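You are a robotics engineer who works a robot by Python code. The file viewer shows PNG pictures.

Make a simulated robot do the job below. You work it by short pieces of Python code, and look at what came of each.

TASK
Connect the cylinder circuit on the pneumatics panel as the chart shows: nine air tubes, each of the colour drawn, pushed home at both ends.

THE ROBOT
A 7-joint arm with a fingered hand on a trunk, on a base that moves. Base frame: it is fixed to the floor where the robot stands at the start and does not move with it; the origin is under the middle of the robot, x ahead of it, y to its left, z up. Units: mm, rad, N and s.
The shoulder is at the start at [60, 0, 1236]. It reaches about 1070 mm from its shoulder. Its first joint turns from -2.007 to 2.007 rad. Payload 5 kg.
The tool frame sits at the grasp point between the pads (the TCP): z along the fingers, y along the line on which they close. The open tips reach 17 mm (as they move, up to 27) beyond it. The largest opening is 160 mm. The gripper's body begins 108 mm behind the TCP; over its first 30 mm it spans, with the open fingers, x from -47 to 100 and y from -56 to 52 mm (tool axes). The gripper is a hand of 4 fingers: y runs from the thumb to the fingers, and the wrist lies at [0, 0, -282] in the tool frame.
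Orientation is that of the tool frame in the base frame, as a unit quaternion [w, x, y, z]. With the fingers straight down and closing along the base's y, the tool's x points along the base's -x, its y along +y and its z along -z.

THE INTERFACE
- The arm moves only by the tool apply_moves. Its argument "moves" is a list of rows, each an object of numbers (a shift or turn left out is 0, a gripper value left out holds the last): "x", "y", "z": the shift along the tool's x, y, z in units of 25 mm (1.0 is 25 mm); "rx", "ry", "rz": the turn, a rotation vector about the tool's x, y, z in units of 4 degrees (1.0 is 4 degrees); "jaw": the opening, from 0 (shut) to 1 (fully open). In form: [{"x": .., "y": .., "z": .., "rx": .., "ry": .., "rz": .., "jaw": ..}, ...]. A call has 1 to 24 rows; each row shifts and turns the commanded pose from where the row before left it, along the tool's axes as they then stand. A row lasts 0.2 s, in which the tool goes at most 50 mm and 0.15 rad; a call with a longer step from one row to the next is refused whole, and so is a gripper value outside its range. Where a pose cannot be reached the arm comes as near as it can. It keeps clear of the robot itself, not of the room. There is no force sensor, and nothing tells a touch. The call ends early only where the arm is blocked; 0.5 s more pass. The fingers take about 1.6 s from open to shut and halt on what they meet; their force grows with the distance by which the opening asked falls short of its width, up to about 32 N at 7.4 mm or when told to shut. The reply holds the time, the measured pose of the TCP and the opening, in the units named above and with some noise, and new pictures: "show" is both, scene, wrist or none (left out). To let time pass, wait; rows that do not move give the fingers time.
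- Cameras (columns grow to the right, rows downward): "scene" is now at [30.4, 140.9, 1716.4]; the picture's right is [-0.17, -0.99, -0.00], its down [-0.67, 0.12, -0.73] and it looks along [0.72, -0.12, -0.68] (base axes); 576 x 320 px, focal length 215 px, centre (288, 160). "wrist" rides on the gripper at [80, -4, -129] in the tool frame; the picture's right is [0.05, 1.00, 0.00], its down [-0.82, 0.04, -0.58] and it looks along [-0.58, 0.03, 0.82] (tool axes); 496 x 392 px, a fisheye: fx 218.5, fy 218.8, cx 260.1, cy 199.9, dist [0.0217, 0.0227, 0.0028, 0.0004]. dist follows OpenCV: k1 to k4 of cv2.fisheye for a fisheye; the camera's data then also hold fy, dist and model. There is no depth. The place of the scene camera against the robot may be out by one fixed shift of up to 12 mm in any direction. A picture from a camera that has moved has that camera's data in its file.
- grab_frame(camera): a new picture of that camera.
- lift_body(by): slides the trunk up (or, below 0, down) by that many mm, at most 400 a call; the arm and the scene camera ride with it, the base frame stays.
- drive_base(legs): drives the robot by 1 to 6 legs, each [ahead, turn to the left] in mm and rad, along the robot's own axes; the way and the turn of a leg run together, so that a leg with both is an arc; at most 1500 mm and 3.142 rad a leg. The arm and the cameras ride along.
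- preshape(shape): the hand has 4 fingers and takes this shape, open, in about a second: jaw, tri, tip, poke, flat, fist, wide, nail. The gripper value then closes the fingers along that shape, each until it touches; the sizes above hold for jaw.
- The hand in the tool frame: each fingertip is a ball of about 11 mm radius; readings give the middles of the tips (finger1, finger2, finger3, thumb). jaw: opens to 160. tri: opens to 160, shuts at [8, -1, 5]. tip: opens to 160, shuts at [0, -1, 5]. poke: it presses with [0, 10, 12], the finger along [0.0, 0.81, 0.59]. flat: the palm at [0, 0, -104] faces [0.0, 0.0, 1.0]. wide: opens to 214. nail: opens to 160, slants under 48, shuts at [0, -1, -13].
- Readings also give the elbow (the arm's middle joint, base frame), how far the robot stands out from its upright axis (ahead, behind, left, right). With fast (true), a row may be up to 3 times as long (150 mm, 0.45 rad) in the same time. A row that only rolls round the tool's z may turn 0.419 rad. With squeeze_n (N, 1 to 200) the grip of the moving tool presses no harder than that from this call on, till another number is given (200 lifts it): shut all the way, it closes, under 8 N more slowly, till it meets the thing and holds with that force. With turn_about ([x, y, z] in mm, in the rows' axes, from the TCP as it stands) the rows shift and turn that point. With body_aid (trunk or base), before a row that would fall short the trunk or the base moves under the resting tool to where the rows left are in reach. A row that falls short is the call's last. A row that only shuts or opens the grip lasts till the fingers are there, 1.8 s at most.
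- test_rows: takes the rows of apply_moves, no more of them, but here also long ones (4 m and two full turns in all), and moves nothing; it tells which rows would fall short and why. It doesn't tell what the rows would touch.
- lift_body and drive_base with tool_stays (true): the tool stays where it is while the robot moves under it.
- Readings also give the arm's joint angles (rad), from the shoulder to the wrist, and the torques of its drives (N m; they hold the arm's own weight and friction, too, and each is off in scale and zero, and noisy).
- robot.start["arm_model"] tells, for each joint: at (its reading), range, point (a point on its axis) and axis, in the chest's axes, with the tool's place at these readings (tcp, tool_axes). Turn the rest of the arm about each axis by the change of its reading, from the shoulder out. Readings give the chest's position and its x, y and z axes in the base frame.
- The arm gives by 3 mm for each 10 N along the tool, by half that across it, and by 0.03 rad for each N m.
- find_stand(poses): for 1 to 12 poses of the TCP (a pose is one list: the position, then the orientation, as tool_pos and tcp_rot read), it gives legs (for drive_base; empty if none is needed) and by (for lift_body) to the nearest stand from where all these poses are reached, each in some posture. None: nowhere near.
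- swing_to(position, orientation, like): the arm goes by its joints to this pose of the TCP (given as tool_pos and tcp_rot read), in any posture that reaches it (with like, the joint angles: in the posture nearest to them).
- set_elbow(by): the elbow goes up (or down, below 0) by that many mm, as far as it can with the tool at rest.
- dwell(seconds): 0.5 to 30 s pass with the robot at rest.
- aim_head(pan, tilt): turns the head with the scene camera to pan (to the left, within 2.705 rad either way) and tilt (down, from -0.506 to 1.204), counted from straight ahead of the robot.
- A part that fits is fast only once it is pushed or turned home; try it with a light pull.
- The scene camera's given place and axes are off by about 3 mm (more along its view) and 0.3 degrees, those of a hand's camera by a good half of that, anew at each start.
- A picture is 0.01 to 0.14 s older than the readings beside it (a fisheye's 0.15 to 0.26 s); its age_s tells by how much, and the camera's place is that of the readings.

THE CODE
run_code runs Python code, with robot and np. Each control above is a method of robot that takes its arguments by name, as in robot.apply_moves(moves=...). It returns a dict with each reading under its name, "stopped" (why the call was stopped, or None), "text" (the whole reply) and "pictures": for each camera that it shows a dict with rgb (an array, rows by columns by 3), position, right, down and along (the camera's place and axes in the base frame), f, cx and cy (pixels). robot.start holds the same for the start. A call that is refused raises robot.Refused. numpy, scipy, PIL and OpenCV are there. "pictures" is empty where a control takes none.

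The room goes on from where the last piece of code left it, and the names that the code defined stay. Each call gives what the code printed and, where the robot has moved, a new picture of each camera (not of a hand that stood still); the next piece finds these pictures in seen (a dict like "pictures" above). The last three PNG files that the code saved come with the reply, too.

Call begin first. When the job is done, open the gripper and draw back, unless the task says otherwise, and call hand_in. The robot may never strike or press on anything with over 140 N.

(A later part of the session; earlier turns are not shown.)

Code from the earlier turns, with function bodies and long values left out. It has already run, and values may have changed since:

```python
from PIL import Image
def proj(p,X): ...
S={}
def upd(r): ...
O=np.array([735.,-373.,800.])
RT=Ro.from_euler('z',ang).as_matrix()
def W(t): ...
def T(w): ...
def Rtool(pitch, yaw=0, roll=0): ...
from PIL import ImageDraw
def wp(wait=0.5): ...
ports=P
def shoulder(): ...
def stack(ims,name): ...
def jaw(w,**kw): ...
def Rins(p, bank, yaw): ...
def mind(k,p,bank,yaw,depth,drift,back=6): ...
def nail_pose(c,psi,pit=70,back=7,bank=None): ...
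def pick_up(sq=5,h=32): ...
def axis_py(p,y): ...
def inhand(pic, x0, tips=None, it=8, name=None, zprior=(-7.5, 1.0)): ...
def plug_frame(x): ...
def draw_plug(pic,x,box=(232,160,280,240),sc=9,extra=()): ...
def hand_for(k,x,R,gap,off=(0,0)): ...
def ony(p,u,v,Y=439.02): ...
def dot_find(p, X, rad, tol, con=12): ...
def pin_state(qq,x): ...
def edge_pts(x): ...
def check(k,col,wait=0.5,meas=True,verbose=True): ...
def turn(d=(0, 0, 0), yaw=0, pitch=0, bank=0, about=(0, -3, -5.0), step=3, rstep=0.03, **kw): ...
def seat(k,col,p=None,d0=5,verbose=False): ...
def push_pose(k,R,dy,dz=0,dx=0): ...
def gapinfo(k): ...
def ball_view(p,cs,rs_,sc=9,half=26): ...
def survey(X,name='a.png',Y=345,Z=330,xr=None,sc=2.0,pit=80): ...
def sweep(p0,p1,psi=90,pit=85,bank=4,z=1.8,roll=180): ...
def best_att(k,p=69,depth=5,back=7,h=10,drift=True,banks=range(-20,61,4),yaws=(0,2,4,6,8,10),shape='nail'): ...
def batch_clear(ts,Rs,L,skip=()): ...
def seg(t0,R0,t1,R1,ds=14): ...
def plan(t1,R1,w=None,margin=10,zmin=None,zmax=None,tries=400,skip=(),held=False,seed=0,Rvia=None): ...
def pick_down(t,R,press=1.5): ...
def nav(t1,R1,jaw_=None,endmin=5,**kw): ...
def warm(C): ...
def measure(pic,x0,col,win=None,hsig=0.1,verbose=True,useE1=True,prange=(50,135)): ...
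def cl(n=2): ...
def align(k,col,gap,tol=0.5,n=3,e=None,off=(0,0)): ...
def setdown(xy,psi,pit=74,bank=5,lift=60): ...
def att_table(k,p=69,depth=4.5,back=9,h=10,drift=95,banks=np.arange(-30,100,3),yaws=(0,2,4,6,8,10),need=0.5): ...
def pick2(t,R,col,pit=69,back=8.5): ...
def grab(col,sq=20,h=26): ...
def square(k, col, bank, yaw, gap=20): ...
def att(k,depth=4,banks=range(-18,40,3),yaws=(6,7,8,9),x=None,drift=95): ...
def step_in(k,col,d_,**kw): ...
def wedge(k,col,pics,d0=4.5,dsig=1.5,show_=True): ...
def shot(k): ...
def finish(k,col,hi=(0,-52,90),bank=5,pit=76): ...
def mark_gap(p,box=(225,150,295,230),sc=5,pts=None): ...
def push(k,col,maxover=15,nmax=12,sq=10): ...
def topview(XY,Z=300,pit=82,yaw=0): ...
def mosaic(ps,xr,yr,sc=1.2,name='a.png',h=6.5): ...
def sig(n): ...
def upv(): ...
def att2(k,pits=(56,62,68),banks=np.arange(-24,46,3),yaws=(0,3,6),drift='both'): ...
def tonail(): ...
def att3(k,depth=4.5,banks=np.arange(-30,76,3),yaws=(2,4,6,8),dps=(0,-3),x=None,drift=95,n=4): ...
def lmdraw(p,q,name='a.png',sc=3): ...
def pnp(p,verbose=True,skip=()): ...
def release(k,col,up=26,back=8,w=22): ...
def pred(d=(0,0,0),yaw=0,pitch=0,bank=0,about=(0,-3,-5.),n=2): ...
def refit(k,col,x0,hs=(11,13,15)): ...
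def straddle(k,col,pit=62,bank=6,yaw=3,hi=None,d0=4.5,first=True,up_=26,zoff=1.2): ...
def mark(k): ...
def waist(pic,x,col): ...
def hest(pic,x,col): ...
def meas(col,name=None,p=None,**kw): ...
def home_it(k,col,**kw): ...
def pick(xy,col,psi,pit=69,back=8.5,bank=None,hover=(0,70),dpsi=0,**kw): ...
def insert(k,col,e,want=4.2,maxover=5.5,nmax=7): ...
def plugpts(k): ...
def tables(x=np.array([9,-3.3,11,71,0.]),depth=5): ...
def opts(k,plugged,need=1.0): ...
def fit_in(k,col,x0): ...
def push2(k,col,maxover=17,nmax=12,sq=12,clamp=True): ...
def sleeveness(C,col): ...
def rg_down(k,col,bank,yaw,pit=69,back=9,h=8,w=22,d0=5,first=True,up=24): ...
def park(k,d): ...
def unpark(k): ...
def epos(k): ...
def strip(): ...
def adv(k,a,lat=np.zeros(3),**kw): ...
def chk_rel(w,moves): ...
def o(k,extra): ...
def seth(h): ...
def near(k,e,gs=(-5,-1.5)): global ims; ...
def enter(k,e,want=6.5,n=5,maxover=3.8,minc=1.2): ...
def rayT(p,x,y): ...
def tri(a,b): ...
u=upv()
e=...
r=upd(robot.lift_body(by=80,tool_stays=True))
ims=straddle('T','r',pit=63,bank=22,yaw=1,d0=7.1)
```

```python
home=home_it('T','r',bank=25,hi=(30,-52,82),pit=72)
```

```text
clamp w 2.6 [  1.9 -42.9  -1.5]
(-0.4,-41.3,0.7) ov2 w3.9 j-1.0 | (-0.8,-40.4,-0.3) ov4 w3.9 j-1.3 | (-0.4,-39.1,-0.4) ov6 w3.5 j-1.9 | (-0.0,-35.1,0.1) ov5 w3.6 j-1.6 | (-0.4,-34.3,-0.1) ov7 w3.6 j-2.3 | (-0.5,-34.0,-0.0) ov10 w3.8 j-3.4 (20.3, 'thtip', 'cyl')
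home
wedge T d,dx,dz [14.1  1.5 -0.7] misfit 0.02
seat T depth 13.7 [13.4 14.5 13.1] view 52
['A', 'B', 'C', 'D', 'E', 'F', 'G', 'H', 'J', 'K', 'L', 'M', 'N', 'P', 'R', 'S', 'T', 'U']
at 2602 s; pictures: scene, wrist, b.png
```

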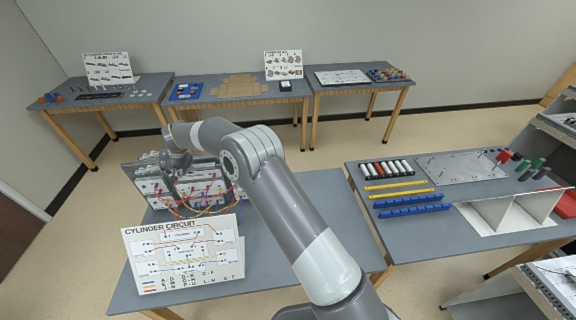

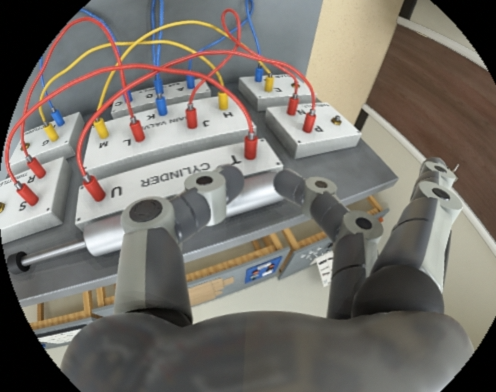

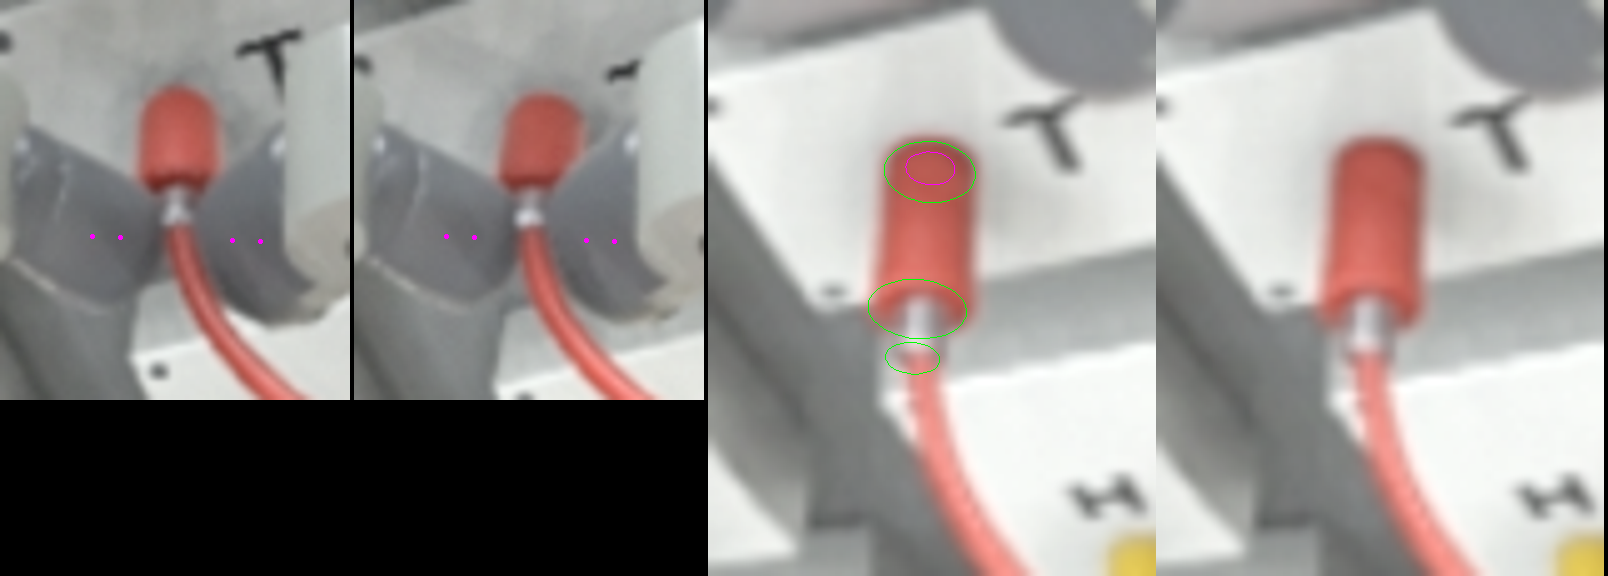

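```python
V=[]
def view(t,R):
    nav(t,R,step=20,rstep=0.08); p=wp(0.8); V.append((p,pnp(p,False))); print(np.round(T(p['position'])),S['nlm'],np.round(S['bias'],1))
view([300,395,345],Rins(82,20,0))
view([400,395,345],Rins(84,5,0))
view([540,395,335],Rins(84,5,0))
view([600,385,260],Rins(80,35,0))
Image.fromarray(np.vstack([np.hstack([V[i][0]['rgb'][::-1,::-1][130:] for i in r_]) for r_ in((0,1),(2,3))])).resize((1984,1048),Image.BICUBIC).save('a.png')
```

```text
[344. 299. 454.] 4 [-0.1 -1.   1.4]
[414. 301. 464.] 3 [-0.6  1.2  1. ]
[554. 302. 453.] 3 [1.7 1.4 0.8]
[667. 284. 351.] 5 [ 1.8  0.6 -0.4]
at 2612 s; pictures: scene, wrist, a.png
```

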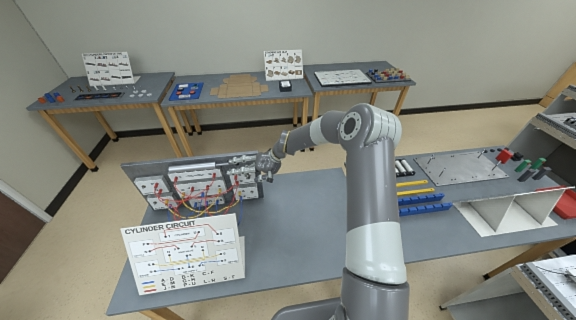

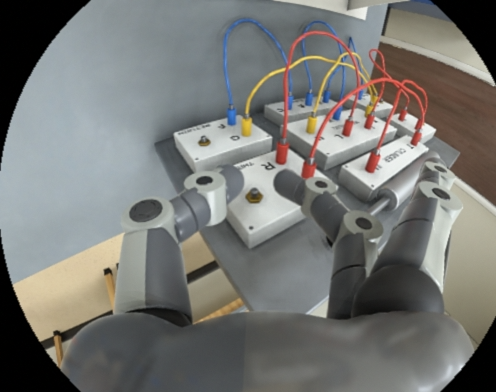

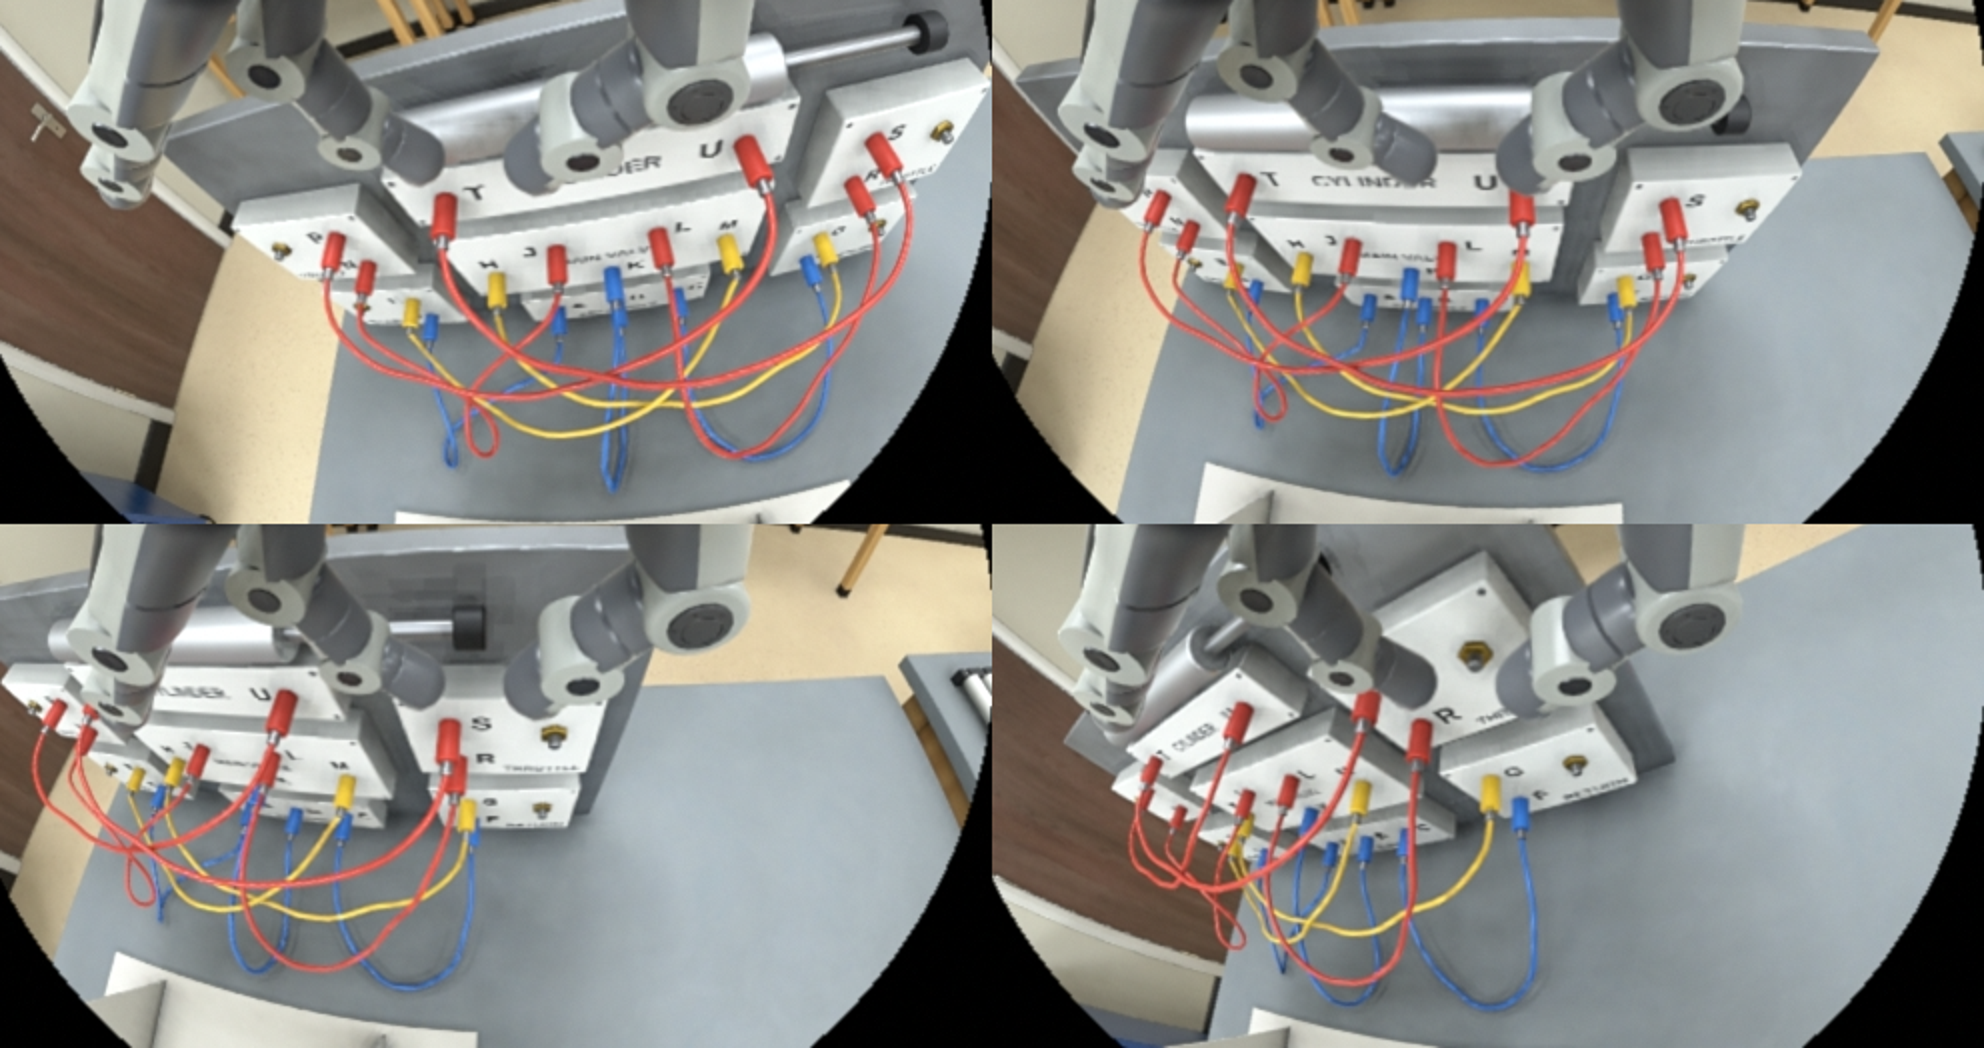

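```python
view([650,385,170],Rins(80,35,0)); nav([620,380,340],Rins(80,25,0),step=25)
view([330,385,330],Rins(72,25,0)); view([215,392,320],Rins(78,42,0))
COL={k:'b' for k in 'ADBKCF'}; COL.update({k:'y' for k in 'EMGH'}); COL.update({k:'r' for k in 'JNPULRST'})
import io,contextlib
res={}; crops={}
for k in sorted(COL):
    out=[]
    for i,(p,qq) in enumerate(V):
        uv=proj(qq,W(ports[k]-[0,15,0])); dist=np.linalg.norm(ports[k]-T(qq['position']))
        if not(15<uv[0]<480 and 15<uv[1]<300) or dist>430: continue
        with contextlib.redirect_stdout(io.StringIO()): d=seat(k,COL[k],p)
        out.append((round(dist),i,round(float(d),1))); crops[k,i]=S['im']
    res[k]=sorted(out); print(k,COL[k],[(i,d) for _,i,d in res[k]],'median',np.median([o[2] for o in out]))
Image.fromarray(np.hstack([V[i][0]['rgb'][::-1,::-1][130:] for i in (4,6)])).resize((1984,524),Image.BICUBIC).save('a.png')
```

```text
pnp [ 1.   2.1 -0.4] {'main11': 0.0}
[718. 284. 260.] 1 [ 1.   2.1 -0.4]
[375. 270. 417.] 7 [0.2 1.  0.5]
[292. 287. 397.] 3 [0.7 1.  0.4]
A b [(6, 14.0), (5, -0.7), (0, 12.1)] median 12.1
B b [(6, 6.1), (5, 17.9), (0, 12.5)] median 12.5
C b [(6, 2.4), (5, 12.5), (4, 12.7), (0, 12.6)] median 12.55
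D b [(6, -0.8)] median -0.8
E y [(6, 13.4), (5, 12.4), (0, 12.1)] median 12.4
F b [(4, 13.3), (3, 13.6), (2, 12.9), (5, 3.4)] median 13.100000000000001
G y [(4, 12.5), (3, 13.0), (2, 13.0), (5, 12.6), (1, 12.4), (0, 12.6)] median 12.6
H y [(6, 13.1), (5, 11.9), (0, 12.2), (1, 12.5)] median 12.35
J r [(6, 13.6), (5, 12.9), (0, 12.9), (1, 12.9), (2, 12.1)] median 12.9
K b [(6, 13.6), (5, 12.7), (0, 12.6), (1, 12.9), (2, 12.4), (3, 11.4)] median 12.649999999999999
L r [(6, 13.4), (5, 13.2), (0, 12.8), (1, 13.1), (2, 13.0), (3, 13.3), (4, 12.8)] median 13.1
M y [(6, 13.3), (5, 12.2), (1, 12.4), (0, 12.3), (4, 12.6), (3, 12.1), (2, 12.4)] median 12.4
N r [(6, 13.8), (0, 12.7), (5, 13.2), (1, 13.1)] median 13.149999999999999
P r [(6, 13.6), (0, 13.2), (5, 13.3), (1, 13.3)] median 13.3
R r [(4, 12.6), (3, 13.0), (2, 13.1), (5, 13.1), (1, 13.3), (0, 13.0)] median 13.05
S r [(3, 13.1), (4, 12.9), (2, 13.1), (5, 13.0), (1, 13.2), (0, 13.0)] median 13.05
T r [(6, 13.4), (0, 13.6), (5, 13.7), (1, 13.7), (2, 13.0)] median 13.6
U r [(5, 13.3), (6, 12.8), (1, 13.4), (0, 13.0), (2, 13.3), (3, 13.2), (4, 3.9)] median 13.2
at 2623 s; pictures: scene, wrist, a.png
```

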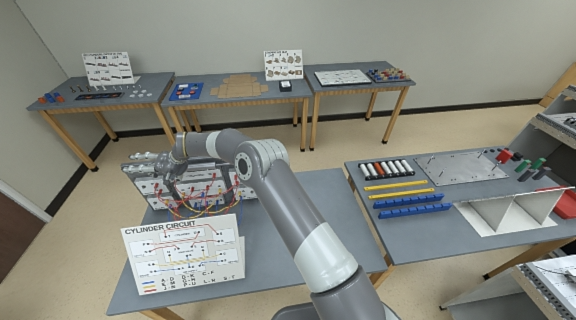

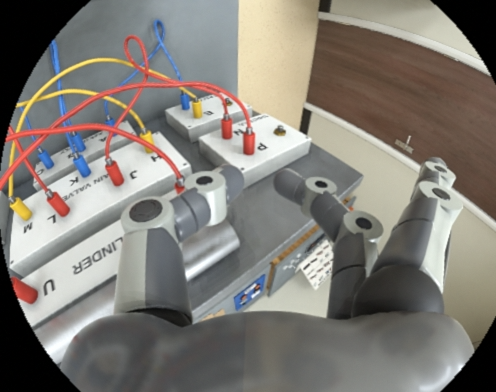

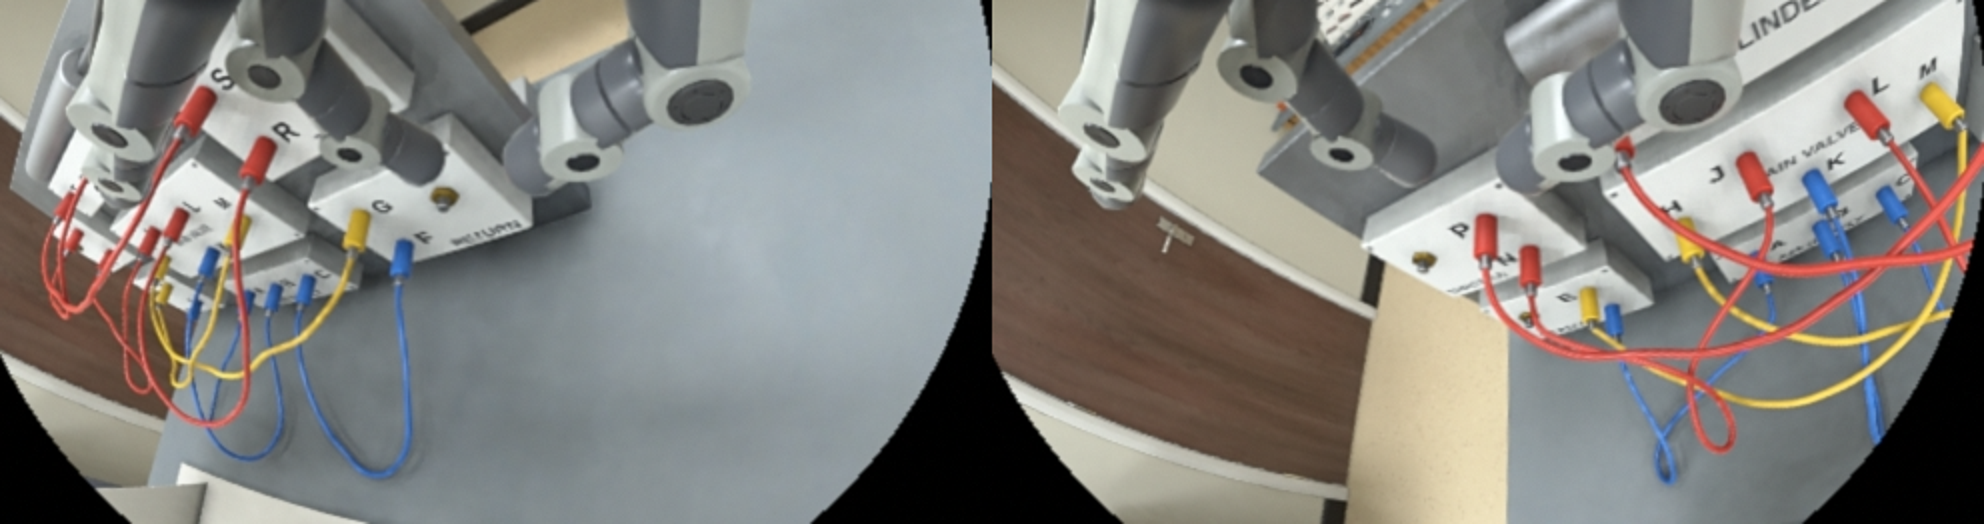

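```python
def ov(k,i,d=13.5,sc=8):
    p,qq=V[i]; uv=proj(qq,W(ports[k]-[0,15,0])); box=np.array([int(uv[0])-15,int(uv[1])-20,int(uv[0])+15,int(uv[1])+20])
    im=Image.fromarray(p['rgb']).crop(tuple(box)).resize((30*sc,40*sc),Image.BICUBIC); dw=ImageDraw.Draw(im); th=np.linspace(0,2*np.pi,40)[:,None]; a=np.array([0,1.,0]); c=ports[k]+a*(d-27)
    for cc,r_ in((c+a*12.5,6.5),(c-a*12,6.5),(c-a*20,3.5)):
        P_=cc+r_*(np.cos(th)*[1,0,0]+np.sin(th)*[0,0,1]); dw.line([tuple(z) for z in (proj(qq,P_@RT.T+O)-box[:2]+0.5)*sc],fill=(0,255,0))
    im=im.rotate(180); ImageDraw.Draw(im).text((3,3),f'{k}{i}',fill=(255,0,255)); return np.array(im)
rows=[[('D',0),('D',1),('D',5),('D',6),('E',0),('E',6),('F',4)],[('A',0),('A',1),('A',5),('B',1),('B',2),('B',3),('C',4)]]
Image.fromarray(np.vstack([np.hstack([ov(*z) for z in r_]) for r_ in rows])).save('a.png')
for k,i in(('D',0),('D',5),('D',1),('A',1),('B',1),('B',2),('B',3),('B',4)): seat(k,'b',V[i][0])
```

```text
seat D depth 12.5 [12.1 12.4 13.2] view 75
seat D depth 12.6 [12.5 12.6 13. ] view 71
seat D depth 16.7 [13.8 17.4 13.8] view 76
seat A depth 12.8 [13.  13.4 11.9] view 75
seat B depth 12.9 [12.7 13.4 11.9] view 74
seat B depth 12.3 [12.4 12.5 11.7] view 76
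seat B depth 12.9 [12.6 13.2 11.4] view 73
pnp [ 1.   2.1 -0.4] {'main11': 0.0}
seat B depth 12.4 [12.2 13.1 12. ] view 73
at 2623 s; pictures: a.png
```

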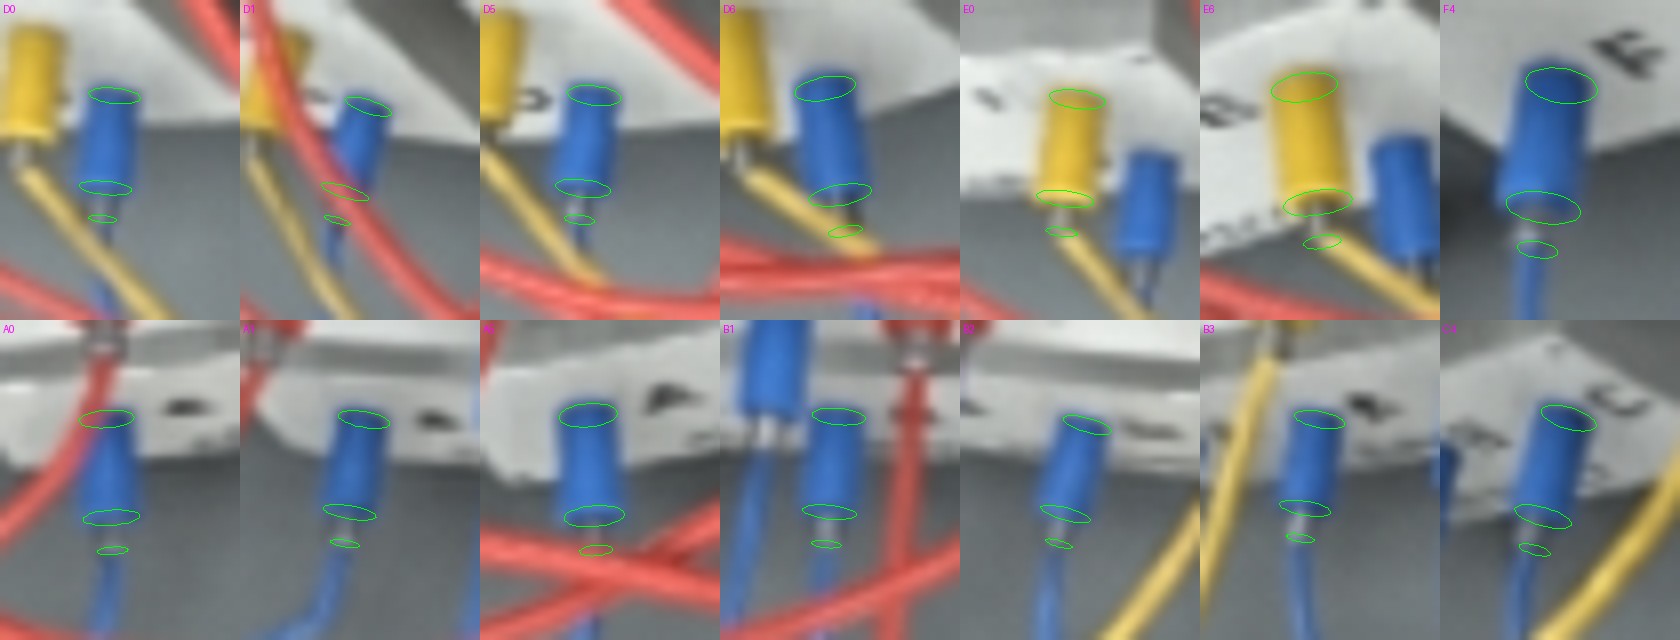

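```python
nav([400,340,400],Rtool(78,0,180),step=25); nav([850,280,380],Rtool(78,-10,180),step=30); jaw(120); upd(robot.dwell(seconds=5))
r=robot.aim_head(pan=0.5,tilt=0.8); p=r['pictures']['scene']; upd(r)
uv=proj(p,W(np.array([330,280,130.]))); print(uv,T(S['p']),S['r']['width'])
u0,v0=int(uv[0]),int(uv[1]); Image.fromarray(p['rgb']).crop((u0-110,v0-75,u0+110,v0+95)).resize((1320,1020),Image.LANCZOS).save('a.png')
```

```text
go err [ 1.173  3.335 -1.2  ] 0.008
[295.947 187.208] [847.932 277.974 380.9  ] 119.5
at 2637 s; pictures: scene, wrist, a.png
```

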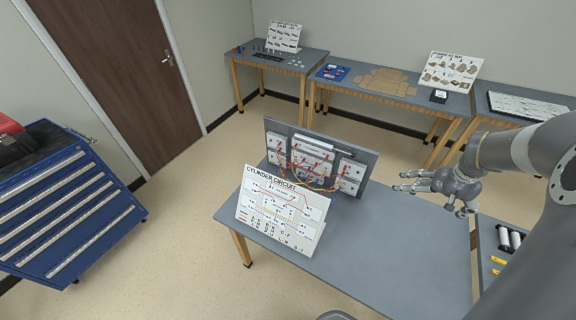

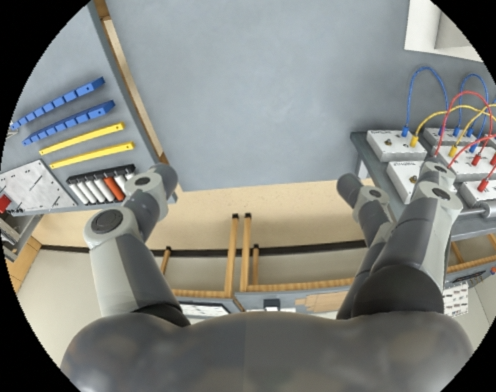

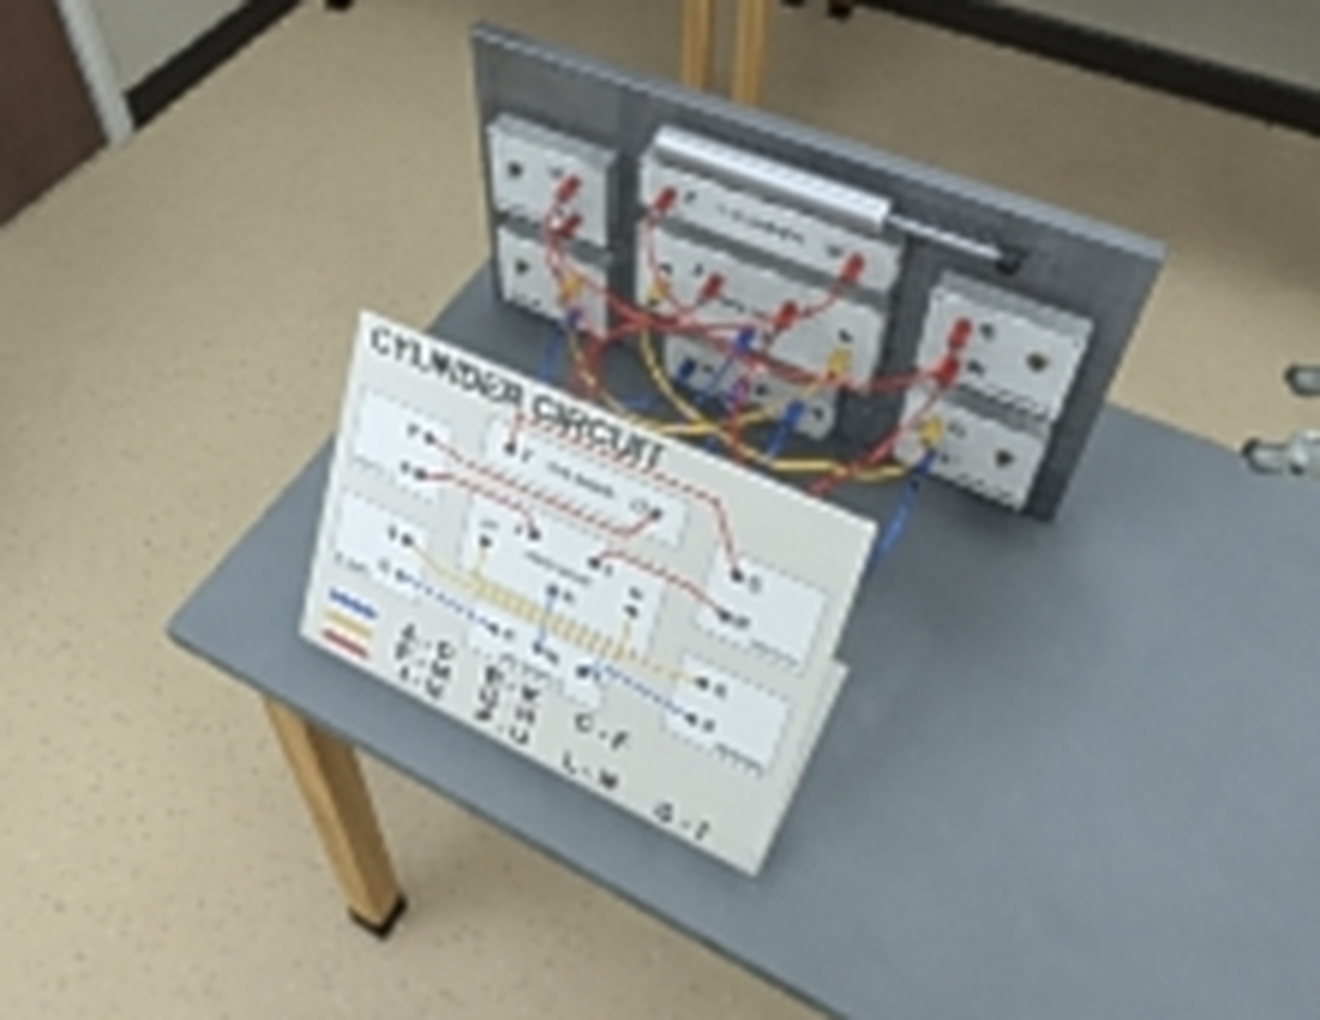

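Request:
hand_in()

```text
Handed in.
```

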